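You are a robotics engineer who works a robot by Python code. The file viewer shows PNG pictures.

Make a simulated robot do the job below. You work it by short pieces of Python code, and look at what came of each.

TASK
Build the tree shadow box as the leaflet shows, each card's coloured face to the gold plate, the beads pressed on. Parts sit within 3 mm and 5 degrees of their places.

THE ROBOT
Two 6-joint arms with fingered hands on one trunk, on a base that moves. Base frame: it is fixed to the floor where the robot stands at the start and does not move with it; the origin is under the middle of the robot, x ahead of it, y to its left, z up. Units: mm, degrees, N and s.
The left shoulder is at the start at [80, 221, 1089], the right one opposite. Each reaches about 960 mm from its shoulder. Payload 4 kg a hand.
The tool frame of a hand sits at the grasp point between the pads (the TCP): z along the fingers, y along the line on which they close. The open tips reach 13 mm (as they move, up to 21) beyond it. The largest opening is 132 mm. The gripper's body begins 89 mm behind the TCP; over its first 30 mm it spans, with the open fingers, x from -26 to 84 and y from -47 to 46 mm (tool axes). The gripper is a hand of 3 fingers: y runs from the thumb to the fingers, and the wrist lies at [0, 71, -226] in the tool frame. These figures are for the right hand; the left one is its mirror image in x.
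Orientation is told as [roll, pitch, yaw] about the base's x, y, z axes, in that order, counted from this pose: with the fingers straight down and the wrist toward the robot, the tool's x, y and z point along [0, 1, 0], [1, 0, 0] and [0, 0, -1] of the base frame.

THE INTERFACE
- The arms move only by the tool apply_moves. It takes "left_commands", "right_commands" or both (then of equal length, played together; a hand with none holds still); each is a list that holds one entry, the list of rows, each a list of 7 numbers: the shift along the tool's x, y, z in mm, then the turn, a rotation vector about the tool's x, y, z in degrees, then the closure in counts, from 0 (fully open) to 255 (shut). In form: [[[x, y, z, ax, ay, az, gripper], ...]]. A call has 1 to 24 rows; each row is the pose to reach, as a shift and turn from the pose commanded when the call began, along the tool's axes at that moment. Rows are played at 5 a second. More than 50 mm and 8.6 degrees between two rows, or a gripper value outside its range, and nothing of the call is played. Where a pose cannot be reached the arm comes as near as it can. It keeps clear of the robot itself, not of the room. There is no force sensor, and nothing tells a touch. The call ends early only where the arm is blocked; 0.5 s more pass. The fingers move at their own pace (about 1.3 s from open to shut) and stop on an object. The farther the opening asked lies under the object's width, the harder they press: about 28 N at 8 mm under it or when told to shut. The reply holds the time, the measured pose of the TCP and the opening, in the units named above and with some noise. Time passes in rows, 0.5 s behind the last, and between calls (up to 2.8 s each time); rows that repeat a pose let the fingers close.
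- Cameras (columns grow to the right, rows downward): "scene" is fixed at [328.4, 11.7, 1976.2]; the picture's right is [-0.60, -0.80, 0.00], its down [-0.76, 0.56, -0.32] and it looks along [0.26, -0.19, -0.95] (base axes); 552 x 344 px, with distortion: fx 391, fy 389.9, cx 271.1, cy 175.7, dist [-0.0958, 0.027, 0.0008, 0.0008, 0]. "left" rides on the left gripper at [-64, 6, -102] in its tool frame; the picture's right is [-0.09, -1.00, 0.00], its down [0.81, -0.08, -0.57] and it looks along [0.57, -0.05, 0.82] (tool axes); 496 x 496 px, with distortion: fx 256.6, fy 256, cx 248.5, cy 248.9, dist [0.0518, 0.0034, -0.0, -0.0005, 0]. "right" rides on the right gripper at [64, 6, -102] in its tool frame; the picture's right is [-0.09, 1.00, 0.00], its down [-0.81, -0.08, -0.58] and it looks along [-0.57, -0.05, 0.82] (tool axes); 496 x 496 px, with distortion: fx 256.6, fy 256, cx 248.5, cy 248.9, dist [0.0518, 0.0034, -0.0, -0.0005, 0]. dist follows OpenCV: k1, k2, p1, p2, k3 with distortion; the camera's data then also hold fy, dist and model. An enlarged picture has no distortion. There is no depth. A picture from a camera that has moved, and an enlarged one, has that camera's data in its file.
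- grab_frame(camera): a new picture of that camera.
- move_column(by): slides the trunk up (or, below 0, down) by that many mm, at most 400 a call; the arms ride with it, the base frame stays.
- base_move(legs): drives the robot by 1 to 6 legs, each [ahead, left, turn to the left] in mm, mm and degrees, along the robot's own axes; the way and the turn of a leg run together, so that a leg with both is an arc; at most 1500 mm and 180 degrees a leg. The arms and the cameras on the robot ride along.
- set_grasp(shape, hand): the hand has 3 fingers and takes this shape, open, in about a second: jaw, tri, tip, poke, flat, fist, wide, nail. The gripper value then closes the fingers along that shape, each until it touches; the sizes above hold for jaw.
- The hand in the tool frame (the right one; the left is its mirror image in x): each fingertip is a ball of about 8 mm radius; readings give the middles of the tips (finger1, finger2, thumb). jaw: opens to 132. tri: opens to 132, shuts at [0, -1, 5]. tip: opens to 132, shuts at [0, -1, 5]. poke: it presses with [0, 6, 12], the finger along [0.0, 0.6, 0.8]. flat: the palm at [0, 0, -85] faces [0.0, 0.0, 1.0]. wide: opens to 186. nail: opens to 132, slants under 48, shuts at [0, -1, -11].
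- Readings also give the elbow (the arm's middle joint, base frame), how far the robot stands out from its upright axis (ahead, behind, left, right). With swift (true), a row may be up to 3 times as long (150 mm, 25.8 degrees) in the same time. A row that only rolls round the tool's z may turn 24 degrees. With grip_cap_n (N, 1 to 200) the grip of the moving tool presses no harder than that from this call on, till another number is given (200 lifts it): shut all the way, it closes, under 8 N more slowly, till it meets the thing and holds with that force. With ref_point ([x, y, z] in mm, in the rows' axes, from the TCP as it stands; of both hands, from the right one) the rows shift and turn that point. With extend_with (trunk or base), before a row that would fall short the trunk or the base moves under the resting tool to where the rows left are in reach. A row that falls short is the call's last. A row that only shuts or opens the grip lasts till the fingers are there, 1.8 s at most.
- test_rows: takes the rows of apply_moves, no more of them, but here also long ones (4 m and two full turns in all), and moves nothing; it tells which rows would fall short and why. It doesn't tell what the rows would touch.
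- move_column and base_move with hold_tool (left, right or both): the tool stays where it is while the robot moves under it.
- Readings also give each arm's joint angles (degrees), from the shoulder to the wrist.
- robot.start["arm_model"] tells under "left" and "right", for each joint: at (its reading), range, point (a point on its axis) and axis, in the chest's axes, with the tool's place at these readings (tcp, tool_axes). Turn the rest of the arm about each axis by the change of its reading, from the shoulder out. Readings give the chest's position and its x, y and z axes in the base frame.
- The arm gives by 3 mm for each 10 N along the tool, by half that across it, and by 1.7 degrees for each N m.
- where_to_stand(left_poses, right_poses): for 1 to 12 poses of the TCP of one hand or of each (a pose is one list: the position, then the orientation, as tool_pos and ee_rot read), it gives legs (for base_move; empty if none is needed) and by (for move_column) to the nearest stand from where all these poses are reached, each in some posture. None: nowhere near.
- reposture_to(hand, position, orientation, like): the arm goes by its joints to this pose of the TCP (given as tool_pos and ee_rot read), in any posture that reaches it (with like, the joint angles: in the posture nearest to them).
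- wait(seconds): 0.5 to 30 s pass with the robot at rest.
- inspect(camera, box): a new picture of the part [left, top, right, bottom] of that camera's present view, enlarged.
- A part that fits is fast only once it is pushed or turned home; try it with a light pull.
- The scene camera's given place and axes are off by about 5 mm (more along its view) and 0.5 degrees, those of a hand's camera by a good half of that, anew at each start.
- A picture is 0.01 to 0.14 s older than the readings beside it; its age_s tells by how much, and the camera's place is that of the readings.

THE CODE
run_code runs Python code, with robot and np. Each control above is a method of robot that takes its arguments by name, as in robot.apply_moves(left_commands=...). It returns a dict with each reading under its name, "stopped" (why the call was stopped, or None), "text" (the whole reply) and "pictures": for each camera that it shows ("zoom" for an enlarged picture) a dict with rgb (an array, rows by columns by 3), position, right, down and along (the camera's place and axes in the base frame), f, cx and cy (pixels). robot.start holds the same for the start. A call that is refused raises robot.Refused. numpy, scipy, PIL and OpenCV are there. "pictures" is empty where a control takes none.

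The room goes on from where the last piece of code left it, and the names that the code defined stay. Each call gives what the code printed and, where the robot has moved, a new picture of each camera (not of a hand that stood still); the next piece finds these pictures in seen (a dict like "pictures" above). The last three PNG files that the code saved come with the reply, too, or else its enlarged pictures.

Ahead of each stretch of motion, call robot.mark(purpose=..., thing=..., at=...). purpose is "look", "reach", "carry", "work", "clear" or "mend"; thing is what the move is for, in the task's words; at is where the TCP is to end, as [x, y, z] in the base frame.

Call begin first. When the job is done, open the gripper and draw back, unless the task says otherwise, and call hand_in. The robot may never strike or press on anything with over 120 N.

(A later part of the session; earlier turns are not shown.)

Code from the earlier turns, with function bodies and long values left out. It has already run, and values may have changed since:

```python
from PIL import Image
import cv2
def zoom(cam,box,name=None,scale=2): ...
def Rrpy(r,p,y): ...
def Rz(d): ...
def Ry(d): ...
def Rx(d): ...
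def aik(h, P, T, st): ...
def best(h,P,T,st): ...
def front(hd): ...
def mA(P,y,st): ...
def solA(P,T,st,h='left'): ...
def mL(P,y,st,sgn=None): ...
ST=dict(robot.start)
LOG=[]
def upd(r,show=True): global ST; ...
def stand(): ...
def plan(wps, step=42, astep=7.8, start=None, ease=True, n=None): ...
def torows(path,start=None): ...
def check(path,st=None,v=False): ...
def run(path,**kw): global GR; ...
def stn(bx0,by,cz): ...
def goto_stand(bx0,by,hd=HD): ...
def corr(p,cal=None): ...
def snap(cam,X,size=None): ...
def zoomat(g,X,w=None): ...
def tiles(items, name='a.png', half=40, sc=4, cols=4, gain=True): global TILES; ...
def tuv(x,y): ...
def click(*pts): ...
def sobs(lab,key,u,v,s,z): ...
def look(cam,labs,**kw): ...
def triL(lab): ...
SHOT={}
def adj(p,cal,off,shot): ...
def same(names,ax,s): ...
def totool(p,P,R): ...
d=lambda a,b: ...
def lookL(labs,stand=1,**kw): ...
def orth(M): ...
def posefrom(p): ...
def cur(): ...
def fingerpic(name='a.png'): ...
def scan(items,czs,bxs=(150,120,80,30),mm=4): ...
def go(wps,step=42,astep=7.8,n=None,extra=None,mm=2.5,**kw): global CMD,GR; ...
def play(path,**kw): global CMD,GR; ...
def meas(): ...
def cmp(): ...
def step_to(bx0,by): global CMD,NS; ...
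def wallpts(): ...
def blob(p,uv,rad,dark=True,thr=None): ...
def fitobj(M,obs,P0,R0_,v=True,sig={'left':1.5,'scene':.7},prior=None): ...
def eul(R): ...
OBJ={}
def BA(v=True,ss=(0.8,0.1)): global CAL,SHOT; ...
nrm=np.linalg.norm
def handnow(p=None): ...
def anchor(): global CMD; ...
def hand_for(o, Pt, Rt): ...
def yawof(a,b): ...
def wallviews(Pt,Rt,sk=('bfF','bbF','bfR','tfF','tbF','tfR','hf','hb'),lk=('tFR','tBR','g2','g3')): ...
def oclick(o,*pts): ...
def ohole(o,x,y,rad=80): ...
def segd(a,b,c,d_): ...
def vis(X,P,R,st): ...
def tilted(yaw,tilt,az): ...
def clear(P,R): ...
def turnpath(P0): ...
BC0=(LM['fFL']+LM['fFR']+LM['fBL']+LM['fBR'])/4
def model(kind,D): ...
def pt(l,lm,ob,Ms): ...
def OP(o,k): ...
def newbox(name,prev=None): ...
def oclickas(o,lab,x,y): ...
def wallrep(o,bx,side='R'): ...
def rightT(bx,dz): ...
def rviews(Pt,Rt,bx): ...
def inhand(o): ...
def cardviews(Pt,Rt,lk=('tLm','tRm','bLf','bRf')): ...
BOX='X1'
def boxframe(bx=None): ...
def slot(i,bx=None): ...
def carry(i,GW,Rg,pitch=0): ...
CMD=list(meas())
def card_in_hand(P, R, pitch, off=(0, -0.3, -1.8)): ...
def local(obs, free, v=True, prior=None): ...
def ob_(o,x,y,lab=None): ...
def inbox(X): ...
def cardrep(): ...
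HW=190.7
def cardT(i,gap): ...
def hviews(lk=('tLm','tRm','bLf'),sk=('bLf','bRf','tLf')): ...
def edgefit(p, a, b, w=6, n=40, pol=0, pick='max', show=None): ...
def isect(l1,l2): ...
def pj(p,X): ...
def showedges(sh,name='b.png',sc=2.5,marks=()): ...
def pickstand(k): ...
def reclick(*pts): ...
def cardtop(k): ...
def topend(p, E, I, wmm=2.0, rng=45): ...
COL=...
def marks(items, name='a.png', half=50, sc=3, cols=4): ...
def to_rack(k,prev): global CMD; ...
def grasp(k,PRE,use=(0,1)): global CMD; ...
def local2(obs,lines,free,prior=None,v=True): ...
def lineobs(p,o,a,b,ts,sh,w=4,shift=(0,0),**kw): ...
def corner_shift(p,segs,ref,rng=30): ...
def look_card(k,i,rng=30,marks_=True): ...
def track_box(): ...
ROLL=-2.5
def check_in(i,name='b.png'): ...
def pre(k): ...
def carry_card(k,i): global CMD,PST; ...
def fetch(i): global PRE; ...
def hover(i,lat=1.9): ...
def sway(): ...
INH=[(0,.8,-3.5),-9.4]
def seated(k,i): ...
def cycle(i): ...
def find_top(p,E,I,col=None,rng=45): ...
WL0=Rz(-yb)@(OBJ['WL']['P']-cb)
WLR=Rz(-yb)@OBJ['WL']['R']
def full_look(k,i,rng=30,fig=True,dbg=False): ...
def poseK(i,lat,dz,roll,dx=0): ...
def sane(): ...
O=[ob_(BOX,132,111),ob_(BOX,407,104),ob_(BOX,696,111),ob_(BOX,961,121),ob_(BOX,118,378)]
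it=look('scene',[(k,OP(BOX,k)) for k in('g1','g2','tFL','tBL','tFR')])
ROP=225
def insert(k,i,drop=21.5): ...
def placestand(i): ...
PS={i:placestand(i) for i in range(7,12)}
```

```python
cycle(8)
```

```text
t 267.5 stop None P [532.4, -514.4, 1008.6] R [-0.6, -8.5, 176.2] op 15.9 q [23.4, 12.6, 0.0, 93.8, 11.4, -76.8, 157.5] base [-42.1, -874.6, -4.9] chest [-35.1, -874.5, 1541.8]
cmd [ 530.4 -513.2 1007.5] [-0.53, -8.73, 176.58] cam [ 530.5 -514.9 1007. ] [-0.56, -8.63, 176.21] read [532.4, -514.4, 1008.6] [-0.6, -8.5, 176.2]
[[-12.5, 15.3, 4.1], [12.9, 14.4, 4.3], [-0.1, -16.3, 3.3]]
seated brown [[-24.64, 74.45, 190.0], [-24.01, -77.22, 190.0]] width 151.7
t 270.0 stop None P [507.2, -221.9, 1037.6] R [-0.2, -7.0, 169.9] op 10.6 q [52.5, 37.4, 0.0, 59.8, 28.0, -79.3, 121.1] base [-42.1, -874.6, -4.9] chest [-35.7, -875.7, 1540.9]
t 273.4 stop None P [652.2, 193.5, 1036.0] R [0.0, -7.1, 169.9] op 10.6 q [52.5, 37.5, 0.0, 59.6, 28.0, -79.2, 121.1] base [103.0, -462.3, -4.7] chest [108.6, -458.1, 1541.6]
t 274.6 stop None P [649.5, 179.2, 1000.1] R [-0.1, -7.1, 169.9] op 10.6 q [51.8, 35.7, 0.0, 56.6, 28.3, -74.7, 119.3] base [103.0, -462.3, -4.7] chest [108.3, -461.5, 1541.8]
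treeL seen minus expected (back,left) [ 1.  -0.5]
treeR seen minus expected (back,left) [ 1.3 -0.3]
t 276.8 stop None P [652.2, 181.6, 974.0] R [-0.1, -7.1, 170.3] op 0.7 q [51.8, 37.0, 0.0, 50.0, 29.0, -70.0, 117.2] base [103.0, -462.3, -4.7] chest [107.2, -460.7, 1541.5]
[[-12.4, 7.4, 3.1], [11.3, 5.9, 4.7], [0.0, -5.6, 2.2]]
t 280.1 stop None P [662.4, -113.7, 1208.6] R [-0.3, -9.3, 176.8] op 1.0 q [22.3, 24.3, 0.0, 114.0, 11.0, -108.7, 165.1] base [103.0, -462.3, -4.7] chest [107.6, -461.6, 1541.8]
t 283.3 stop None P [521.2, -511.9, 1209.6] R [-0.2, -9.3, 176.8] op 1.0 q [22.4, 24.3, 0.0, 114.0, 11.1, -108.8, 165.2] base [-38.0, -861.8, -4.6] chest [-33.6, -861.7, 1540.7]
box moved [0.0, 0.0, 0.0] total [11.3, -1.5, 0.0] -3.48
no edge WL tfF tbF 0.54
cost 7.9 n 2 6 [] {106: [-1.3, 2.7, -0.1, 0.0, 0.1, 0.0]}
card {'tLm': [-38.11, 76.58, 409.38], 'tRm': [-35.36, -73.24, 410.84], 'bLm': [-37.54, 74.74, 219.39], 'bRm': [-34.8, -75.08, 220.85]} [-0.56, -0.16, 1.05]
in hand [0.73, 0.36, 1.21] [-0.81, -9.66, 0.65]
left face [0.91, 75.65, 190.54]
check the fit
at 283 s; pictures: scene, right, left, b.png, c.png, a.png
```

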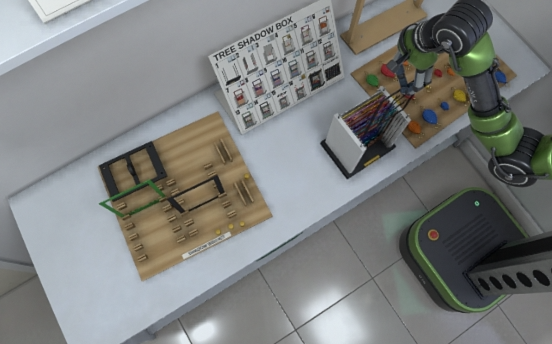

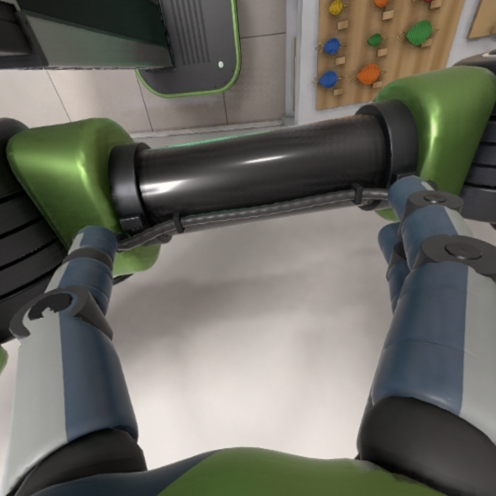

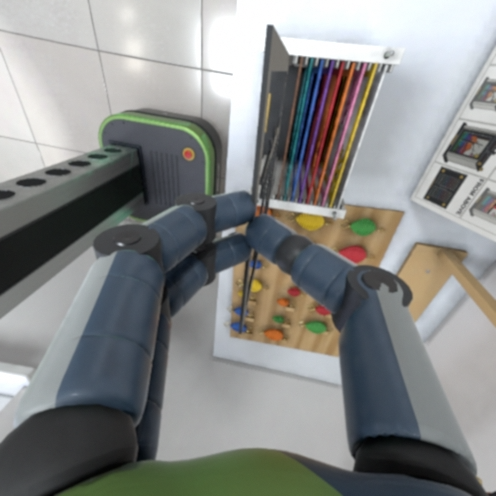

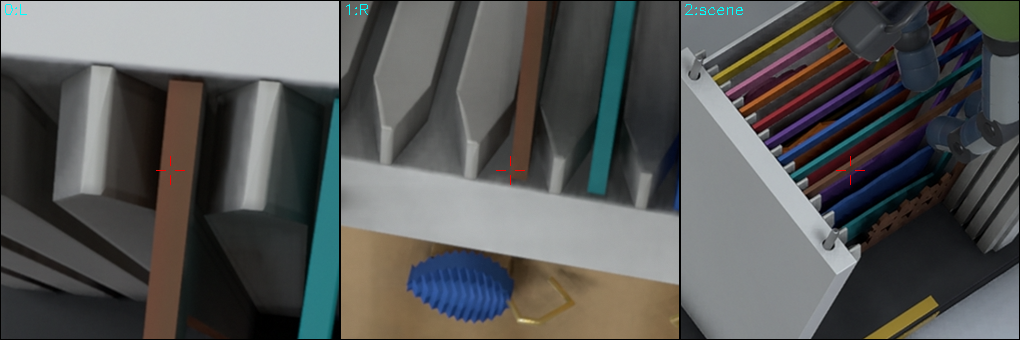

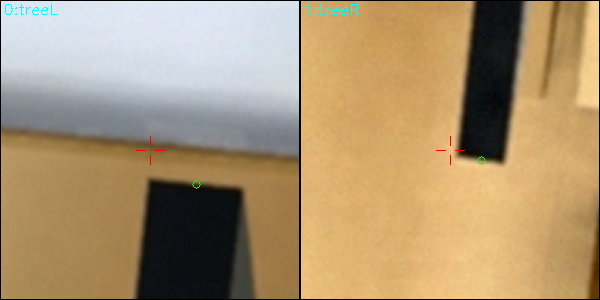

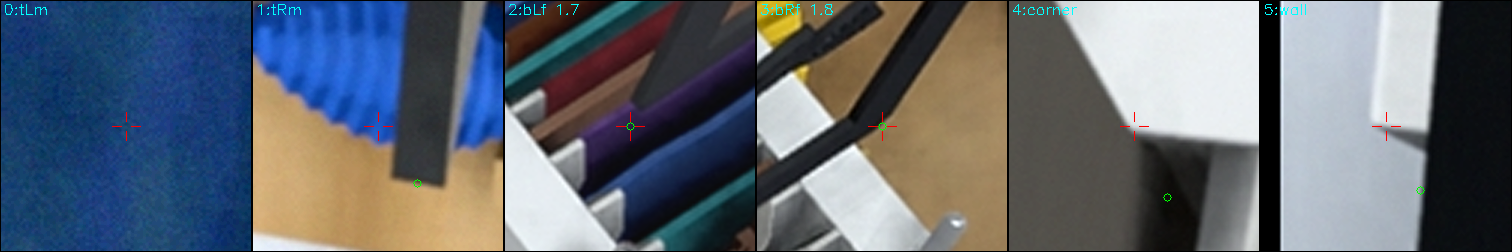

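```python
import inspect as _insp
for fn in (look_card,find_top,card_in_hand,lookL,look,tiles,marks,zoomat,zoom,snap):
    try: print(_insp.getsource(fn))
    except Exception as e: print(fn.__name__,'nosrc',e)
print(INH)
full_look('tree',9,rng=45,dbg=True); print(sane())
```

```text
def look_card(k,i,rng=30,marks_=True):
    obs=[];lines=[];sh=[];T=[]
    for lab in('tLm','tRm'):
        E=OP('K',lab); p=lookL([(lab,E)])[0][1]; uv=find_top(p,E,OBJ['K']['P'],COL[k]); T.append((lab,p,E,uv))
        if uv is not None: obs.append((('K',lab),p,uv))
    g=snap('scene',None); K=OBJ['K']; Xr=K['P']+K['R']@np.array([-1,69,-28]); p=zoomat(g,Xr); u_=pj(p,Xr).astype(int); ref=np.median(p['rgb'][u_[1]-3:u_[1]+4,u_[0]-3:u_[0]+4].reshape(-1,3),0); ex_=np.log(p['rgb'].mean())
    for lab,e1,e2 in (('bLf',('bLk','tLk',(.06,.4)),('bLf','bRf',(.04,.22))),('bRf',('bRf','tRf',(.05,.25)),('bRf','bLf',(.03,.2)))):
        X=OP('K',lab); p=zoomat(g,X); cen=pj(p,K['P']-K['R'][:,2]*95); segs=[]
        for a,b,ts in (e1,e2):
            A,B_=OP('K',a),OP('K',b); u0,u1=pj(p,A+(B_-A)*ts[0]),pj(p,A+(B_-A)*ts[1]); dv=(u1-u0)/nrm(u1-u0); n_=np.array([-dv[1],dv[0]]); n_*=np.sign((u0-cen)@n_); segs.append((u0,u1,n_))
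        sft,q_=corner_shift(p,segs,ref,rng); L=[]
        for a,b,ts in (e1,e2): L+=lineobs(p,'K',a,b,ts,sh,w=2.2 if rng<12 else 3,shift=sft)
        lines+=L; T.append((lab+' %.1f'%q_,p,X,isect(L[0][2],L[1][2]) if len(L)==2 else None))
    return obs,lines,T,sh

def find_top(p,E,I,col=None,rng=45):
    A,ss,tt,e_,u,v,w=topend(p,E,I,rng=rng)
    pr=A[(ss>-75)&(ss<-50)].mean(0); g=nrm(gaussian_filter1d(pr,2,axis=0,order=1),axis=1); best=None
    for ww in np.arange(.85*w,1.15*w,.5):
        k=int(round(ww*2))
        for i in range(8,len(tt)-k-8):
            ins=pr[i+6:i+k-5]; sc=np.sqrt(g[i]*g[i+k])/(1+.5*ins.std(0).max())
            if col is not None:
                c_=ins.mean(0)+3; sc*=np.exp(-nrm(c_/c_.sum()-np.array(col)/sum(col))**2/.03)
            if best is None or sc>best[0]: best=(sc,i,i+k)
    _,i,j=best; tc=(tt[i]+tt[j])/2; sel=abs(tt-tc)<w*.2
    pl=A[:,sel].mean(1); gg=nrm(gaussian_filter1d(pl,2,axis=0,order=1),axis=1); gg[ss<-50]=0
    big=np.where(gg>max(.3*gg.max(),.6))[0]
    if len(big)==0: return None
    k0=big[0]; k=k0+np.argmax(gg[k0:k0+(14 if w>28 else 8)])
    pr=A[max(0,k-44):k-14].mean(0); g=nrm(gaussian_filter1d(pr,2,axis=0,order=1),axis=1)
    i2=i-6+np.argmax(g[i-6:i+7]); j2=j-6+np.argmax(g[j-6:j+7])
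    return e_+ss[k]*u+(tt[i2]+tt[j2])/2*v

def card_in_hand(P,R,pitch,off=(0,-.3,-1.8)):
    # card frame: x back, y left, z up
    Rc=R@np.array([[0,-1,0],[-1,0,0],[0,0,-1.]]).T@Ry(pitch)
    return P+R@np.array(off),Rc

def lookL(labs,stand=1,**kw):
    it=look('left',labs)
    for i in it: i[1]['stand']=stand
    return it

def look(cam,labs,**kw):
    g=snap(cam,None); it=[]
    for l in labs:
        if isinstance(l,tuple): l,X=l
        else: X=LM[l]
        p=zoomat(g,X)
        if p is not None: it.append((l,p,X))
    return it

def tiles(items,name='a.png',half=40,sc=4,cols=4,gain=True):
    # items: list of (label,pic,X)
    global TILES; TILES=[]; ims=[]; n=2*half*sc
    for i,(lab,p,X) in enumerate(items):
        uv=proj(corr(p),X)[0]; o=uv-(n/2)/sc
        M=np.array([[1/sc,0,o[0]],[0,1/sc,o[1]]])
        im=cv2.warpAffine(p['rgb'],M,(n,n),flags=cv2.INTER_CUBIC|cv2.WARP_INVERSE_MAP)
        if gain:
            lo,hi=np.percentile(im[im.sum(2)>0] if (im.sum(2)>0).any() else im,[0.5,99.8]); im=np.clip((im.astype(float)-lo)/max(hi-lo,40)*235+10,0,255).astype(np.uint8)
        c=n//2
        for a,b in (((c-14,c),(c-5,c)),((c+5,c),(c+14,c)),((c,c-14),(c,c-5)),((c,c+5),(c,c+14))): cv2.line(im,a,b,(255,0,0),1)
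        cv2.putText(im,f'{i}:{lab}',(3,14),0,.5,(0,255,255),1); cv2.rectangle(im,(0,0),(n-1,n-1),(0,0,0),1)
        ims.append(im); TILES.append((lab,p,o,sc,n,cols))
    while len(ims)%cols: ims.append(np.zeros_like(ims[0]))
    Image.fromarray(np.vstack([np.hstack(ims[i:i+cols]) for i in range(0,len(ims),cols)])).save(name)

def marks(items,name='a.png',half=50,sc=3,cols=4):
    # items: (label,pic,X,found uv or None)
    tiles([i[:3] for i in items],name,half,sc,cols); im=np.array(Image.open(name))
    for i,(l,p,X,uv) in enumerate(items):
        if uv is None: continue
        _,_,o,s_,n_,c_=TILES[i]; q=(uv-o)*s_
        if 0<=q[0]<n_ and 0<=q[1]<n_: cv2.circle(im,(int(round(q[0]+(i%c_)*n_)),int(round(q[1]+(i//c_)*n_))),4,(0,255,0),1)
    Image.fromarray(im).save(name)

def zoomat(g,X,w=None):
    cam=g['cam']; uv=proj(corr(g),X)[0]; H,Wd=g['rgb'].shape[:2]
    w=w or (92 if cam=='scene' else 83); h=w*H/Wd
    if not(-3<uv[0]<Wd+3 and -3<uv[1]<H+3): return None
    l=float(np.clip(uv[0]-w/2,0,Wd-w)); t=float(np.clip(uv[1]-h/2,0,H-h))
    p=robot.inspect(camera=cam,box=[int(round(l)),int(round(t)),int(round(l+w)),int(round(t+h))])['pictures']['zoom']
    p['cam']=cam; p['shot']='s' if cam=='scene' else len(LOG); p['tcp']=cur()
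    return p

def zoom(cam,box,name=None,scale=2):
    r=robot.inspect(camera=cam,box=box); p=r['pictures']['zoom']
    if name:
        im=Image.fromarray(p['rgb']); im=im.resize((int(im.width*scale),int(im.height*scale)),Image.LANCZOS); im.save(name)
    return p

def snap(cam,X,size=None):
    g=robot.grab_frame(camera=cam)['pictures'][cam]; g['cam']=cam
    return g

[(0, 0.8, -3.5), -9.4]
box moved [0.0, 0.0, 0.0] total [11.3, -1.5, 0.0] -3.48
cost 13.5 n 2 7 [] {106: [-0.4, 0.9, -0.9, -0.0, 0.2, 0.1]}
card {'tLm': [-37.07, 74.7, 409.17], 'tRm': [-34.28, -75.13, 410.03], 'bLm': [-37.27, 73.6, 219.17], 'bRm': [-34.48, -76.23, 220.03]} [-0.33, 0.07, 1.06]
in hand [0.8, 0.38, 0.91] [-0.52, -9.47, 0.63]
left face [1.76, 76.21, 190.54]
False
at 283 s; pictures: b.png, c.png, a.png
```

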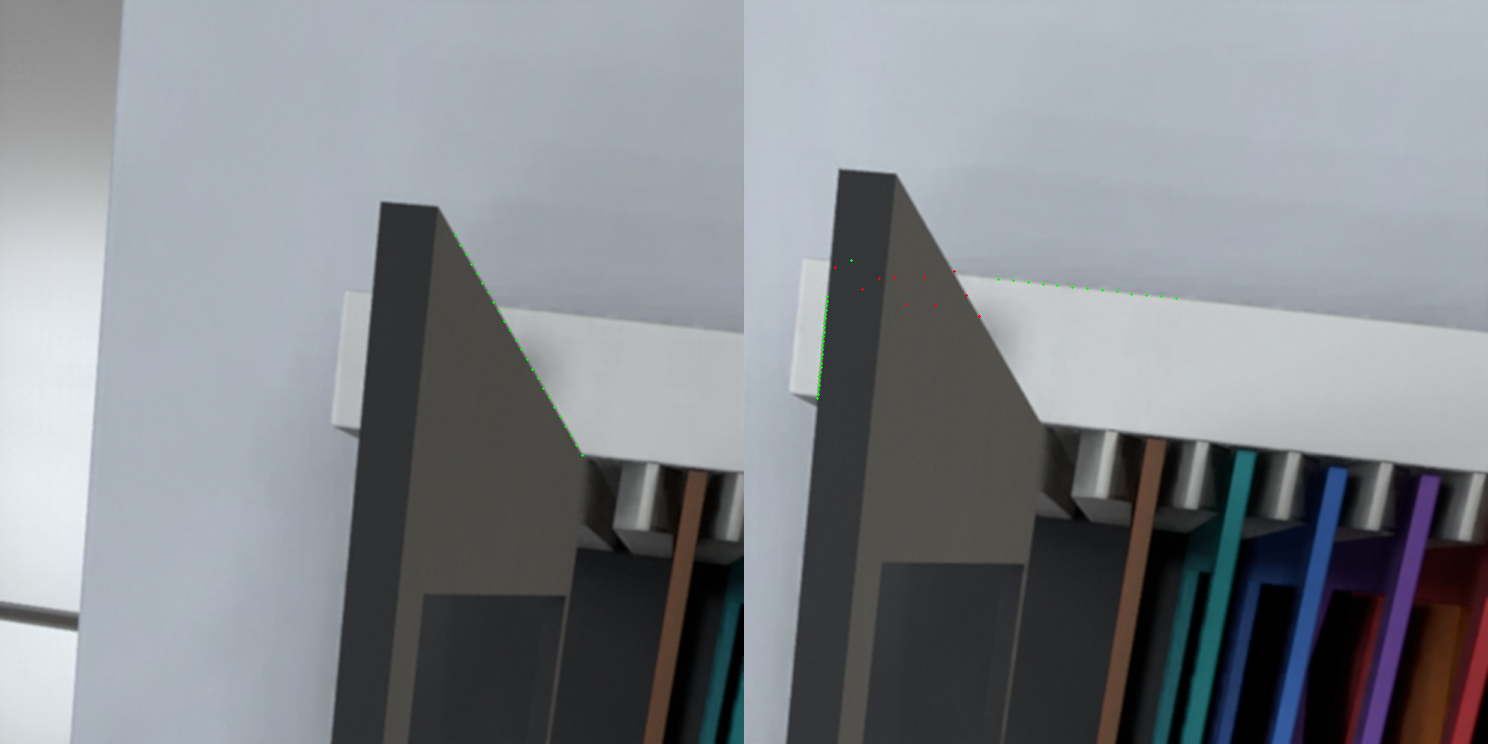

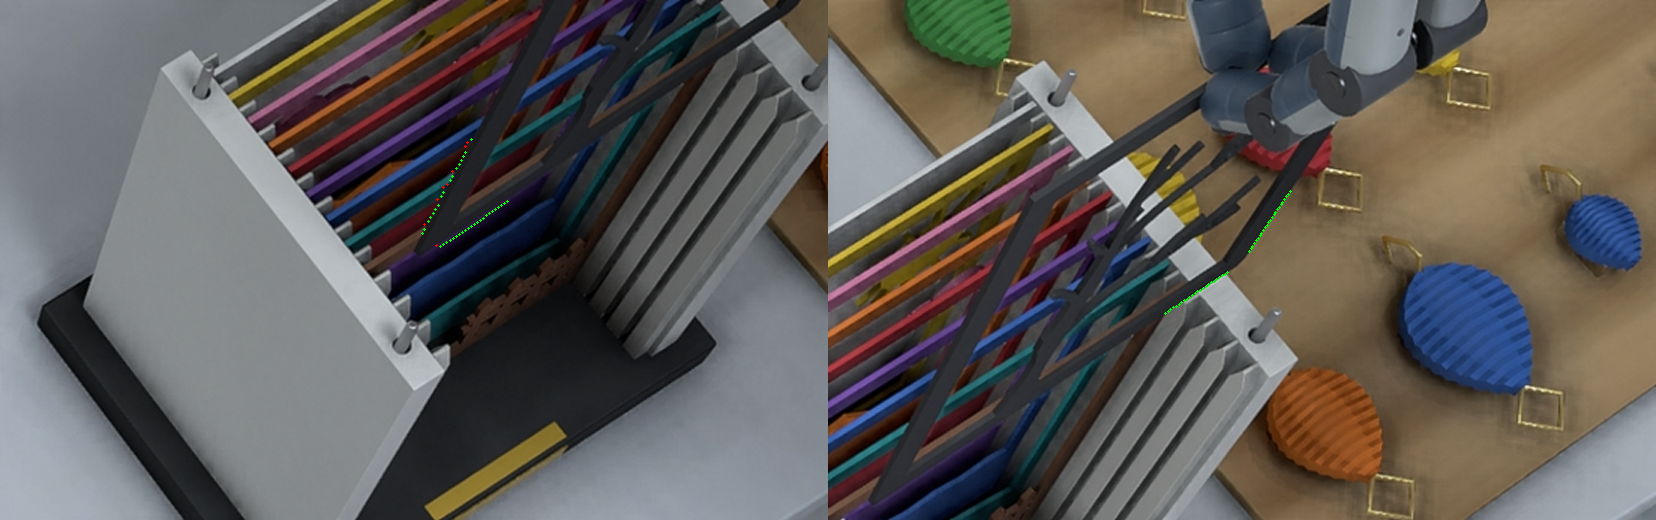

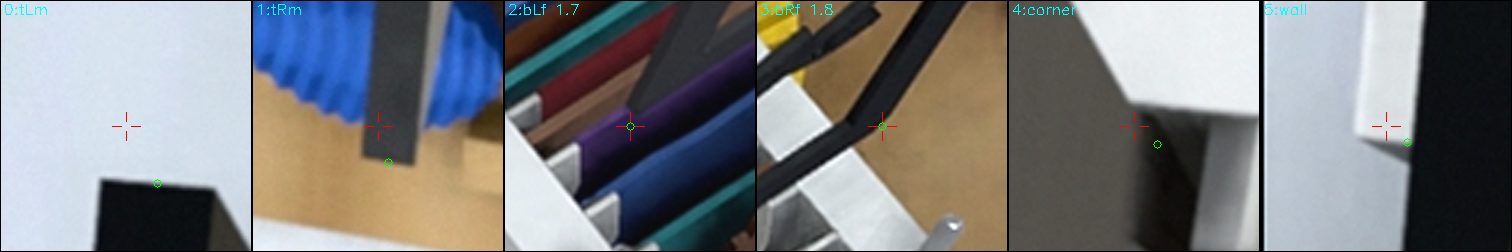

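```python
def wall_lines(sh2,t1=(.28,.45),front=True,w2=12):
    cb,yb=boxframe()
    pw=lookL([('w',OP('WL','hf')+Rz(yb)@np.array([20,0,0]))])[0][1]
    L=lineobs(pw,'WL','tfF','tbF',t1,sh2,w=14)
    if front:
        A,B_=pj(pw,OP('WL','tfF')),pj(pw,OP('WL','tfR')); dv=(B_-A)/nrm(B_-A); nv=np.array([-dv[1],dv[0]])
        L+=lineobs(pw,'WL','tfF','tfR',(.12,.88),sh2,w=w2,pol=int(np.sign(nv[0])))
    return L,pw
def full_look2(k,i,rng=30,t1=(.28,.45),front=True,dbg=True):
    track_box(); cb,yb=boxframe(); OBJ['WL']=dict(kind='wall',P=cb+Rz(yb)@WL0,R=Rz(yb)@WLR)
    obs,lines,T,sh=look_card(k,i,rng); local2(obs,lines,['K'],v=False)
    p=T[0][1]; sh2=[]
    lines+=lineobs(p,'K','tLk','bLk',(.04,.8),sh2,w=7,pick='max')
    L,pw=wall_lines(sh2,t1,front); lines+=L
    local2(obs,lines,['K','WL'],prior={'WL':[.3,.3,.1,.02,.02,.1]}); cardrep()
    print('left face',inbox((OP('WL','tfR')+OP('WL','tbR'))/2))
    if dbg: showedges(sh2,'b.png',1.2); showedges(sh,'c.png',1.5)
    T2=[(l,p_,OP('K',l[:3]),pj(p_,OP('K',l[:3]))) for l,p_,X,uv in T]
    marks(T2+[('corner',p,OP('K','bLk'),pj(p,OP('K','bLk'))),('wall',pw,OP('WL','tfR'),pj(pw,OP('WL','tfR')))],half=42,sc=3,cols=6)
full_look2('tree',9,rng=14); print(sane(), ST['left_opening'], ST['left_fingertips'])
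```

```text
box moved [0.0, 0.0, 0.0] total [11.3, -1.5, 0.0] -3.48
cost 7.4 n 2 7 [] {106: [0.2, 0.3, -0.6, -0.0, -0.0, 0.1]}
card {'tLm': [-35.99, 74.04, 410.72], 'tRm': [-33.34, -75.8, 410.22], 'bLm': [-37.51, 74.65, 220.73], 'bRm': [-34.86, -75.18, 220.22]} [0.19, 0.45, 1.02]
in hand [0.92, 0.4, 0.33] [0.0, -8.87, 0.57]
left face [0.48, 75.62, 190.55]
False 1.0 [[-11.5, 6.2, 3.5], [12.0, 7.0, 3.6], [0.0, -5.6, 2.2]]
at 283 s; pictures: b.png, c.png, a.png
```

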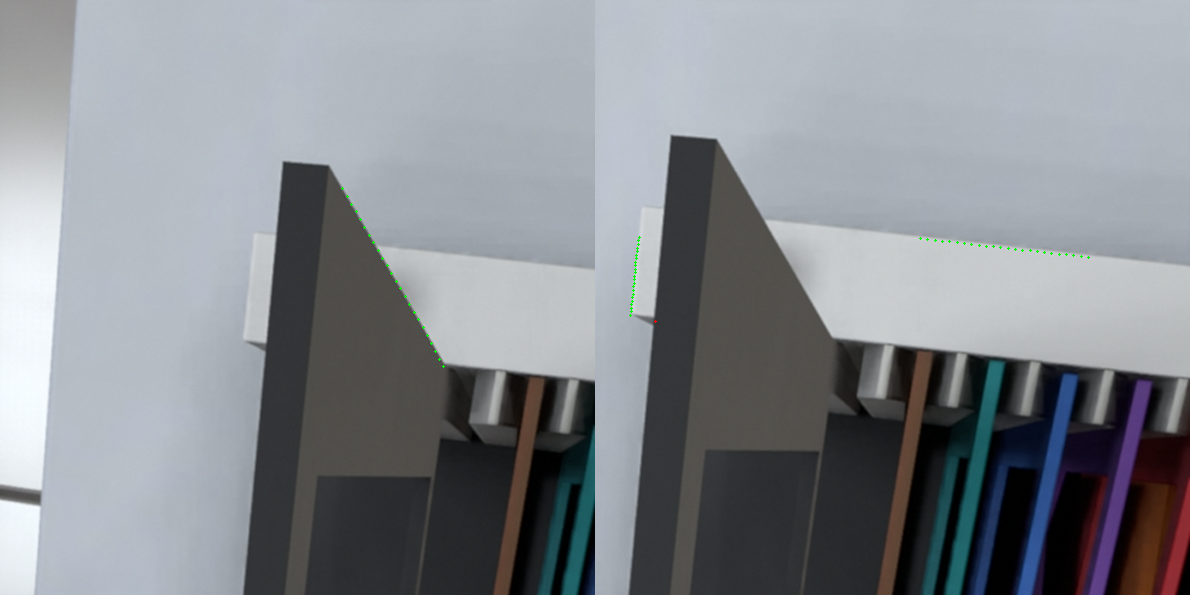

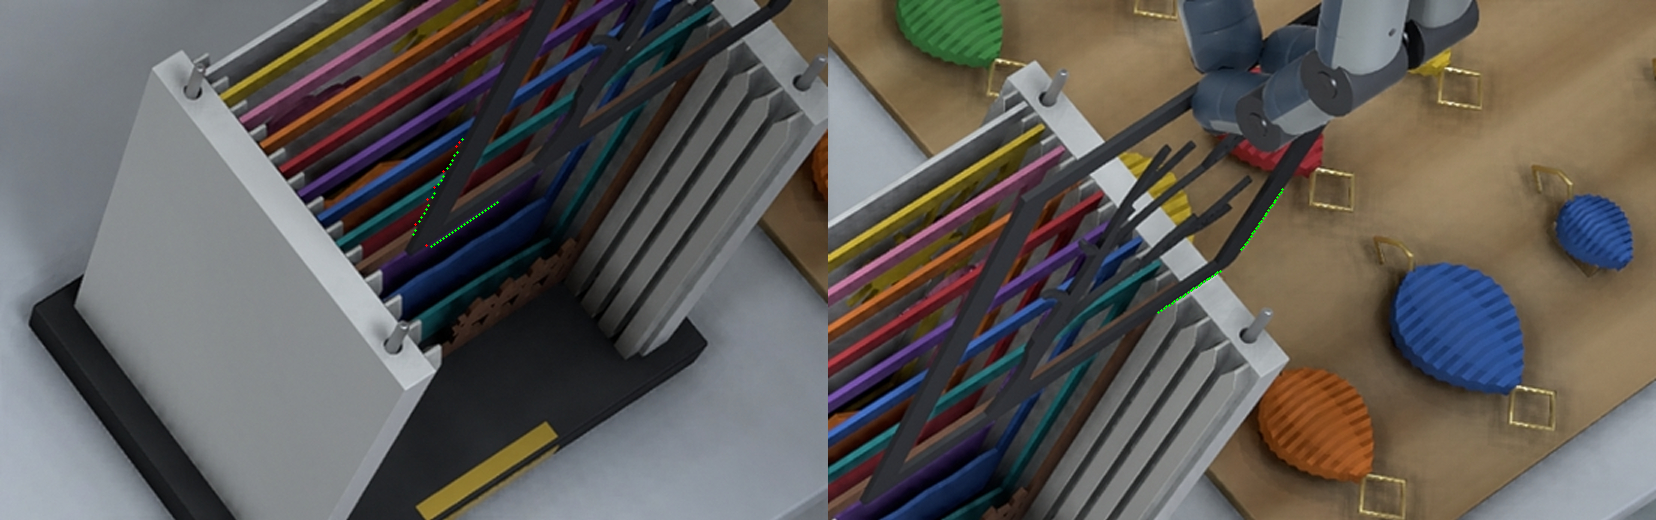

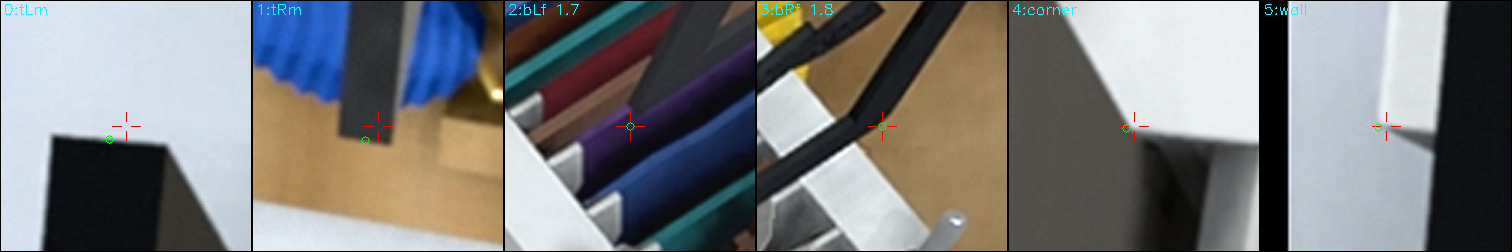

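```python
it=look('scene',[('bLf',OP('K','bLf')),('bRf',OP('K','bRf')),('tLf',OP('K','tLf'))]); tiles(it,'a.png',half=60,sc=4,cols=3)
```

```text
at 283 s; pictures: a.png
```

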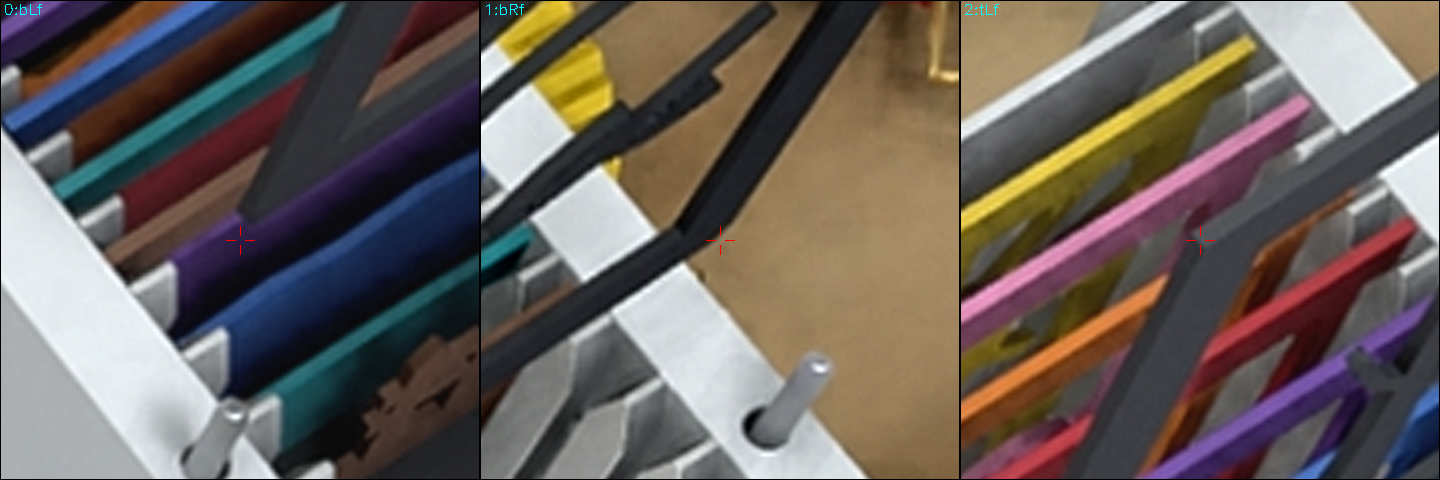

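```python
def fit_man(k,clicks,t1=(.28,.45),front=True,extra=[],show=True):
    cb,yb=boxframe(); OBJ['WL']=dict(kind='wall',P=cb+Rz(yb)@WL0,R=Rz(yb)@WLR)
    obs=list(clicks); T=[]
    for lab in('tLm','tRm'):
        E=OP('K',lab); p=lookL([(lab,E)])[0][1]; uv=find_top(p,E,OBJ['K']['P'],COL[k]); T.append((lab,p,E,uv))
        if uv is not None: obs.append((('K',lab),p,uv))
    local2(obs,[],['K'],v=False); p=T[0][1]; sh2=[]
    lines=lineobs(p,'K','tLk','bLk',(.04,.8),sh2,w=7,pick='max')
    L,pw=wall_lines(sh2,t1,front); lines+=L+extra
    local2(obs,lines,['K','WL'],prior={'WL':[.3,.3,.1,.02,.02,.1]}); cardrep()
    print('left face',inbox((OP('WL','tfR')+OP('WL','tbR'))/2))
    if show:
        showedges(sh2,'b.png',1.0)
        T2=[(l,p_,OP('K',l[:3]),pj(p_,OP('K',l[:3]))) for l,p_,X,uv in T]+[(o[0][1],o[1],OP('K',o[0][1]),pj(o[1],OP('K',o[0][1]))) for o in clicks[:2]]
        marks(T2+[('corner',p,OP('K','bLk'),pj(p,OP('K','bLk'))),('wall',pw,OP('WL','tfR'),pj(pw,OP('WL','tfR')))],half=42,sc=3,cols=6)
CL=[ob_('K',250,224,'bLf'),ob_('K',719,239,'bRf'),ob_('K',239,211,'bLk')]
fit_man('tree',CL)
```

```text
no edge K tLk bLk 0.42
no edge WL tfF tbF 0.25
cost 7.9 n 5 1 [] {106: [0.3, -3.9, 0.0, -0.0, -0.0, 0.1]}
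card {'tLm': [-35.26, 69.53, 414.55], 'tRm': [-32.86, -80.26, 410.6], 'bLm': [-37.42, 74.5, 224.62], 'bRm': [-35.01, -75.29, 220.68]} [1.51, 0.63, 0.94]
in hand [1.22, 0.48, -1.18] [1.34, -8.71, 0.45]
left face [0.69, 75.65, 190.54]
at 283 s; pictures: b.png, a.png
```

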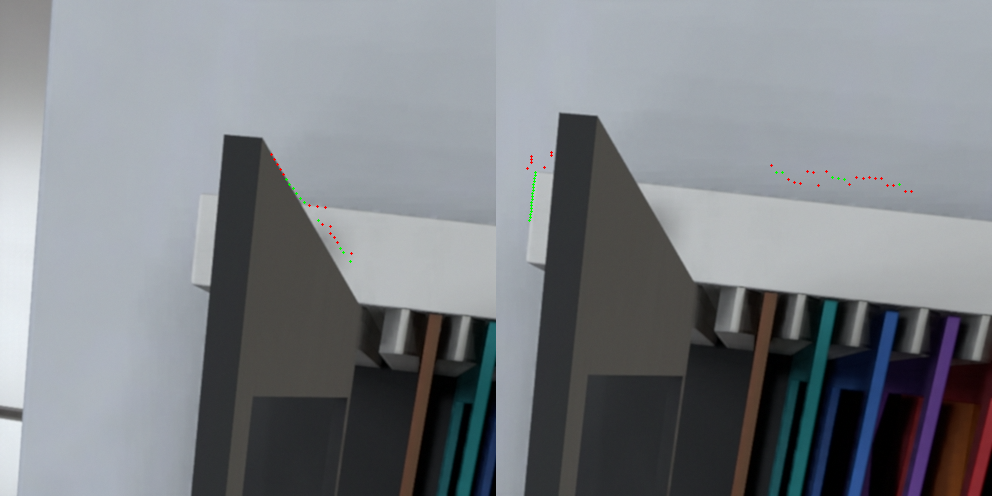

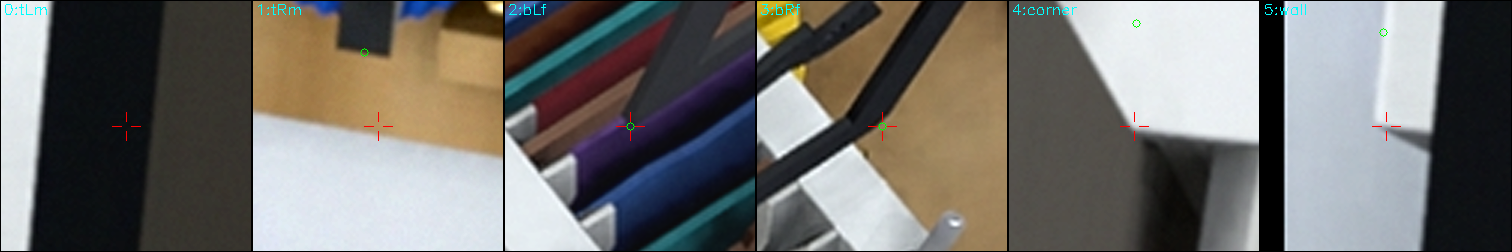

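```python
def fit_man(k,clicks,t1=(.28,.45),front=True,extra=[],show=True,reset=False):
    cb,yb=boxframe(); OBJ['WL']=dict(kind='wall',P=cb+Rz(yb)@WL0,R=Rz(yb)@WLR)
    obs=[]; T=[]; sh2=[]
    if reset is not False:
        SHOT.pop(('left',len(LOG)),None); P,R=cur(); Pc,Rc=card_in_hand(P,R,reset[1],reset[0]); OBJ['K']=dict(kind='card',P=Pc,R=Rc)
    for lab in('tLm','tRm'):
        E=OP('K',lab); p=lookL([(lab,E)])[0][1]; uv=find_top(p,E,OBJ['K']['P'],COL[k]); T.append((lab,p,E,uv))
        if uv is not None: obs.append((('K',lab),p,uv))
    p=T[0][1]; sft=T[0][3]-pj(p,T[0][2])
    lines=lineobs(p,'K','tLk','bLk',(.04,.8),sh2,w=12,pick='max',shift=sft*.7)
    L,pw=wall_lines(sh2,t1,front); lines+=L+extra; obs+=list(clicks)
    local2(obs,lines,['K','WL'],prior={'WL':[.3,.3,.1,.02,.02,.1]}); cardrep()
    print('left face',inbox((OP('WL','tfR')+OP('WL','tbR'))/2))
    print([(o[0][1],(pj(o[1],OP(*o[0]))-o[2]).round(1).tolist()) for o in obs])
    if show:
        showedges(sh2,'b.png',1.0)
        T2=[(l,p_,OP('K',l[:3]),pj(p_,OP('K',l[:3]))) for l,p_,X,uv in T]+[(o[0][1],o[1],OP('K',o[0][1]),pj(o[1],OP('K',o[0][1]))) for o in clicks[:2]]
        marks(T2+[('corner',p,OP('K','bLk'),pj(p,OP('K','bLk'))),('wall',pw,OP('WL','tfR'),pj(pw,OP('WL','tfR')))],half=42,sc=3,cols=6)
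    return obs,lines
o_,l_=fit_man('tree',CL,reset=((0.9,.4,.3),-8.9))
```

```text
cost 18.5 n 5 3 [(('K', 'bRf'), 's', [2.1, -1.5])] {106: [0.7, -1.6, 2.0, 0.1, -0.0, 0.0]}
card {'tLm': [-35.19, 72.4, 414.17], 'tRm': [-32.85, -77.43, 412.36], 'bLm': [-37.49, 74.65, 224.2], 'bRm': [-35.14, -75.17, 222.39]} [0.69, 0.68, 0.9]
in hand [1.01, 0.45, -0.07] [0.33, -8.65, 0.51]
left face [0.75, 75.22, 190.54]
[('tLm', [-0.3, 0.4]), ('tRm', [-0.1, 0.3]), ('bLf', [-0.8, 0.8]), ('bRf', [2.1, -1.5]), ('bLk', [-0.9, 0.7])]
at 283 s; pictures: b.png, a.png
```

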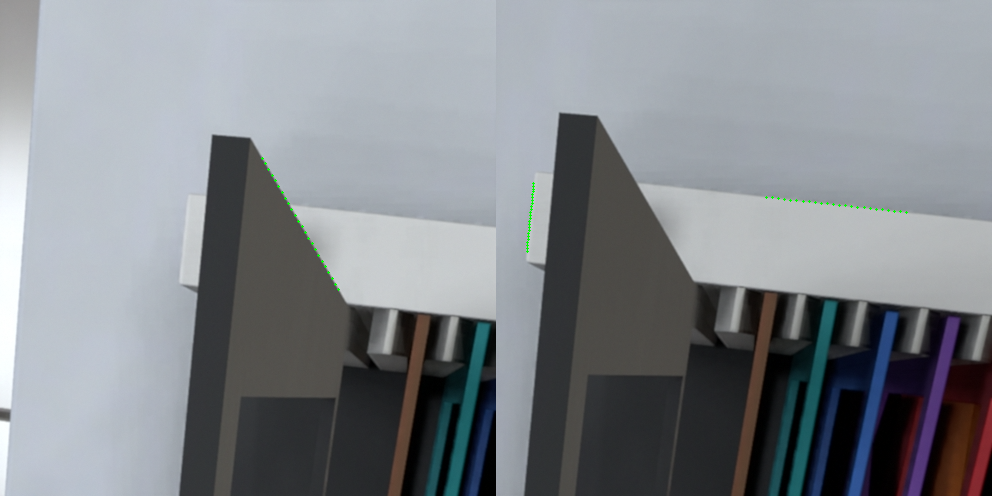

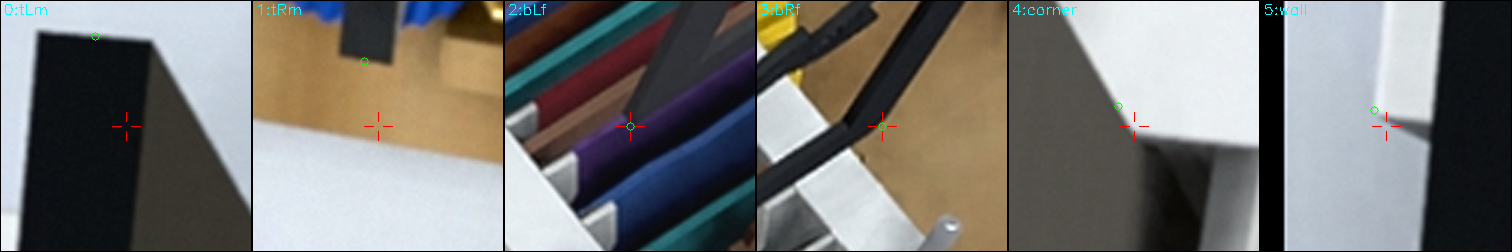

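```python
def outline(p,name,sc=2.5,o='K',labs=(('tLf','tRf'),('tRf','bRf'),('bRf','bLf'),('bLf','bLk'),('bLk','tLk'),('tLk','tRk'))):
    im=p['rgb'].astype(float); im=(255*(im/255)**.7).astype(np.uint8); im=cv2.resize(im,None,fx=sc,fy=sc,interpolation=cv2.INTER_CUBIC)
    for a,b in labs:
        A,B_=OP(o,a),OP(o,b)
        for t in np.linspace(0,1,25):
            q=(pj(p,A+(B_-A)*t)+.5)*sc-.5; cv2.circle(im,(int(round(q[0])),int(round(q[1]))),1,(255,0,0),-1)
    Image.fromarray(im).save(name)
obs=[o for o in o_ if o[1]['cam']!='scene']; local2(obs,l_,['K','WL'],prior={'WL':[.3,.3,.1,.02,.02,.1]}); cardrep()
obs2=obs+[CL[1]]; local2(obs2,l_,['K','WL'],prior={'WL':[.3,.3,.1,.02,.02,.1]}); cardrep()
g=snap('scene',None); p=zoomat(g,OBJ['K']['P']-np.array([0,0,95])); outline(p,'a.png',3)
```

```text
cost 0.4 n 2 3 [] {106: [0.5, -0.4, -0.1, -0.0, -0.0, -0.0]}
card {'tLm': [-35.67, 73.46, 410.49], 'tRm': [-33.18, -76.37, 410.77], 'bLm': [-36.04, 73.11, 220.49], 'bRm': [-33.55, -76.73, 220.77]} [-0.11, 0.11, 0.95]
in hand [0.85, 0.41, 0.67] [-0.3, -9.22, 0.57]
cost 0.8 n 3 3 [] {106: [0.6, -0.3, -0.5, -0.0, -0.0, 0.0]}
card {'tLm': [-35.53, 73.49, 411.07], 'tRm': [-33.06, -76.34, 410.19], 'bLm': [-37.22, 74.58, 221.08], 'bRm': [-34.74, -75.25, 220.2]} [0.34, 0.5, 0.95]
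in hand [0.96, 0.43, 0.2] [0.13, -8.84, 0.54]
at 283 s; pictures: a.png
```

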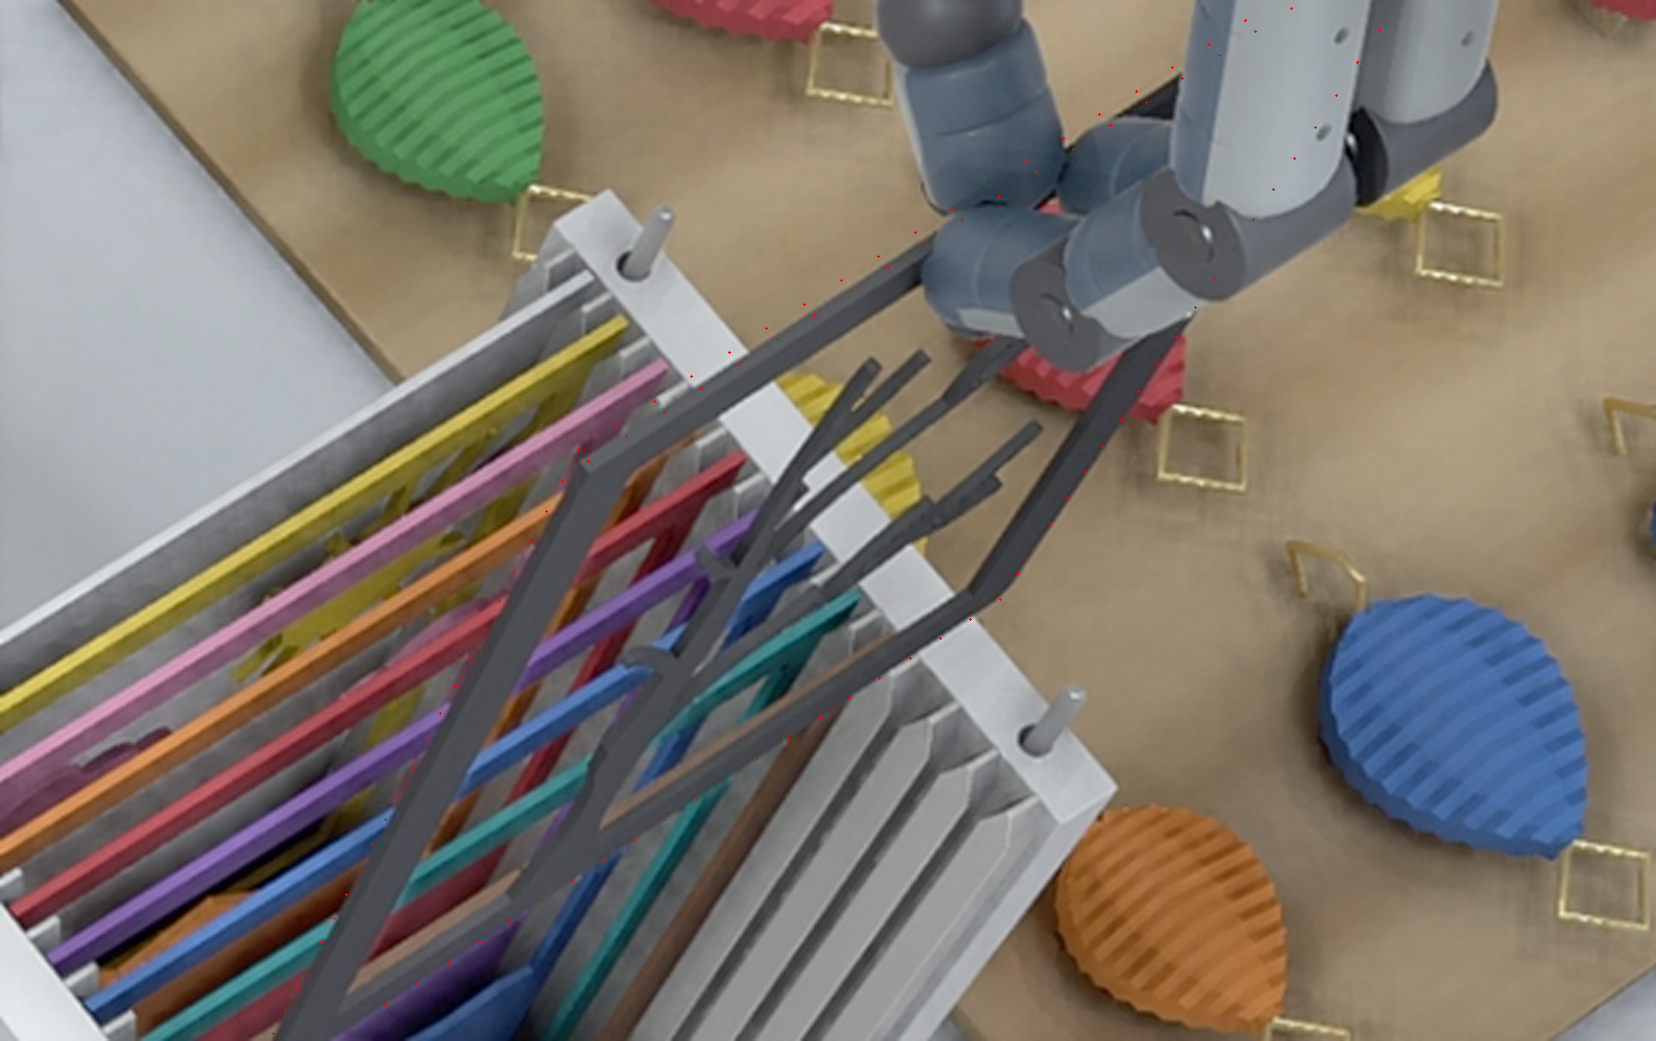

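```python
def scene_lines(spec,w=3,sh=None):
    g=snap('scene',None); L=[]; sh=[] if sh is None else sh
    for a,b,ts,kw in spec:
        A,B_=OP('K',a),OP('K',b); p=zoomat(g,A+(B_-A)*np.mean(ts)); L+=lineobs(p,'K',a,b,ts,sh,w=w,**kw)
    return L,sh
SPEC=[('bLk','tLk',(.04,.5),{}),('bRf','tRf',(.04,.3),{}),('bRf','bLf',(.03,.45),{}),('bLf','bRf',(.04,.4),{})]
Ls,sh=scene_lines(SPEC,w=2.5)
local2(obs,l_+Ls,['K','WL'],prior={'WL':[.3,.3,.1,.02,.02,.1]}); cardrep()
hover(9)
track_box(); g=snap('scene',None); p=zoomat(g,OBJ['K']['P']-np.array([0,0,120])); outline(p,'c.png',2.5)
o_,l_=fit_man('tree',[])
```

```text
cost 9.2 n 2 7 [(('K', 'bLf', 'bRf'), 's', [-1.4, -1.0])] {106: [0.1, -0.1, -1.0, -0.0, -0.1, 0.1]}
card {'tLm': [-36.01, 73.63, 410.38], 'tRm': [-33.33, -76.2, 409.82], 'bLm': [-37.35, 74.31, 220.38], 'bRm': [-34.67, -75.52, 219.83]} [0.21, 0.4, 1.03]
in hand [0.92, 0.4, 0.32] [0.02, -8.91, 0.57]
t 284.8 stop None P [520.7, -504.9, 1185.9] R [2.7, -8.8, 175.1] op 1.0 q [24.6, 22.5, 0.0, 111.9, 15.1, -105.7, 164.0] base [-38.0, -861.7, -4.6] chest [-31.9, -859.9, 1541.5]
cmd [ 520.7 -503.8 1185.4] [2.64, -8.87, 175.55] cam [ 520.6 -503.  1184.4] [2.68, -8.82, 175.27] read [520.7, -504.9, 1185.9] [2.7, -8.8, 175.1]
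box moved [0.0, 0.0, 0.0] total [11.3, -1.5, 0.0] -3.48
cost 0.6 n 2 3 [] {107: [-0.1, -0.9, -0.0, -0.0, 0.0, -0.0]}
card {'tLm': [-34.88, 81.33, 381.9], 'tRm': [-35.5, -68.34, 389.23], 'bLm': [-33.99, 72.04, 192.13], 'bRm': [-34.61, -77.64, 199.46]} [-2.8, -0.28, -0.22]
in hand [0.88, 0.38, 0.57] [-0.2, -9.14, 0.61]
left face [0.73, 75.72, 190.54]
[('tLm', [-0.1, 0.0]), ('tRm', [-0.0, -0.0])]
at 285 s; pictures: scene, left, c.png, b.png, a.png
```

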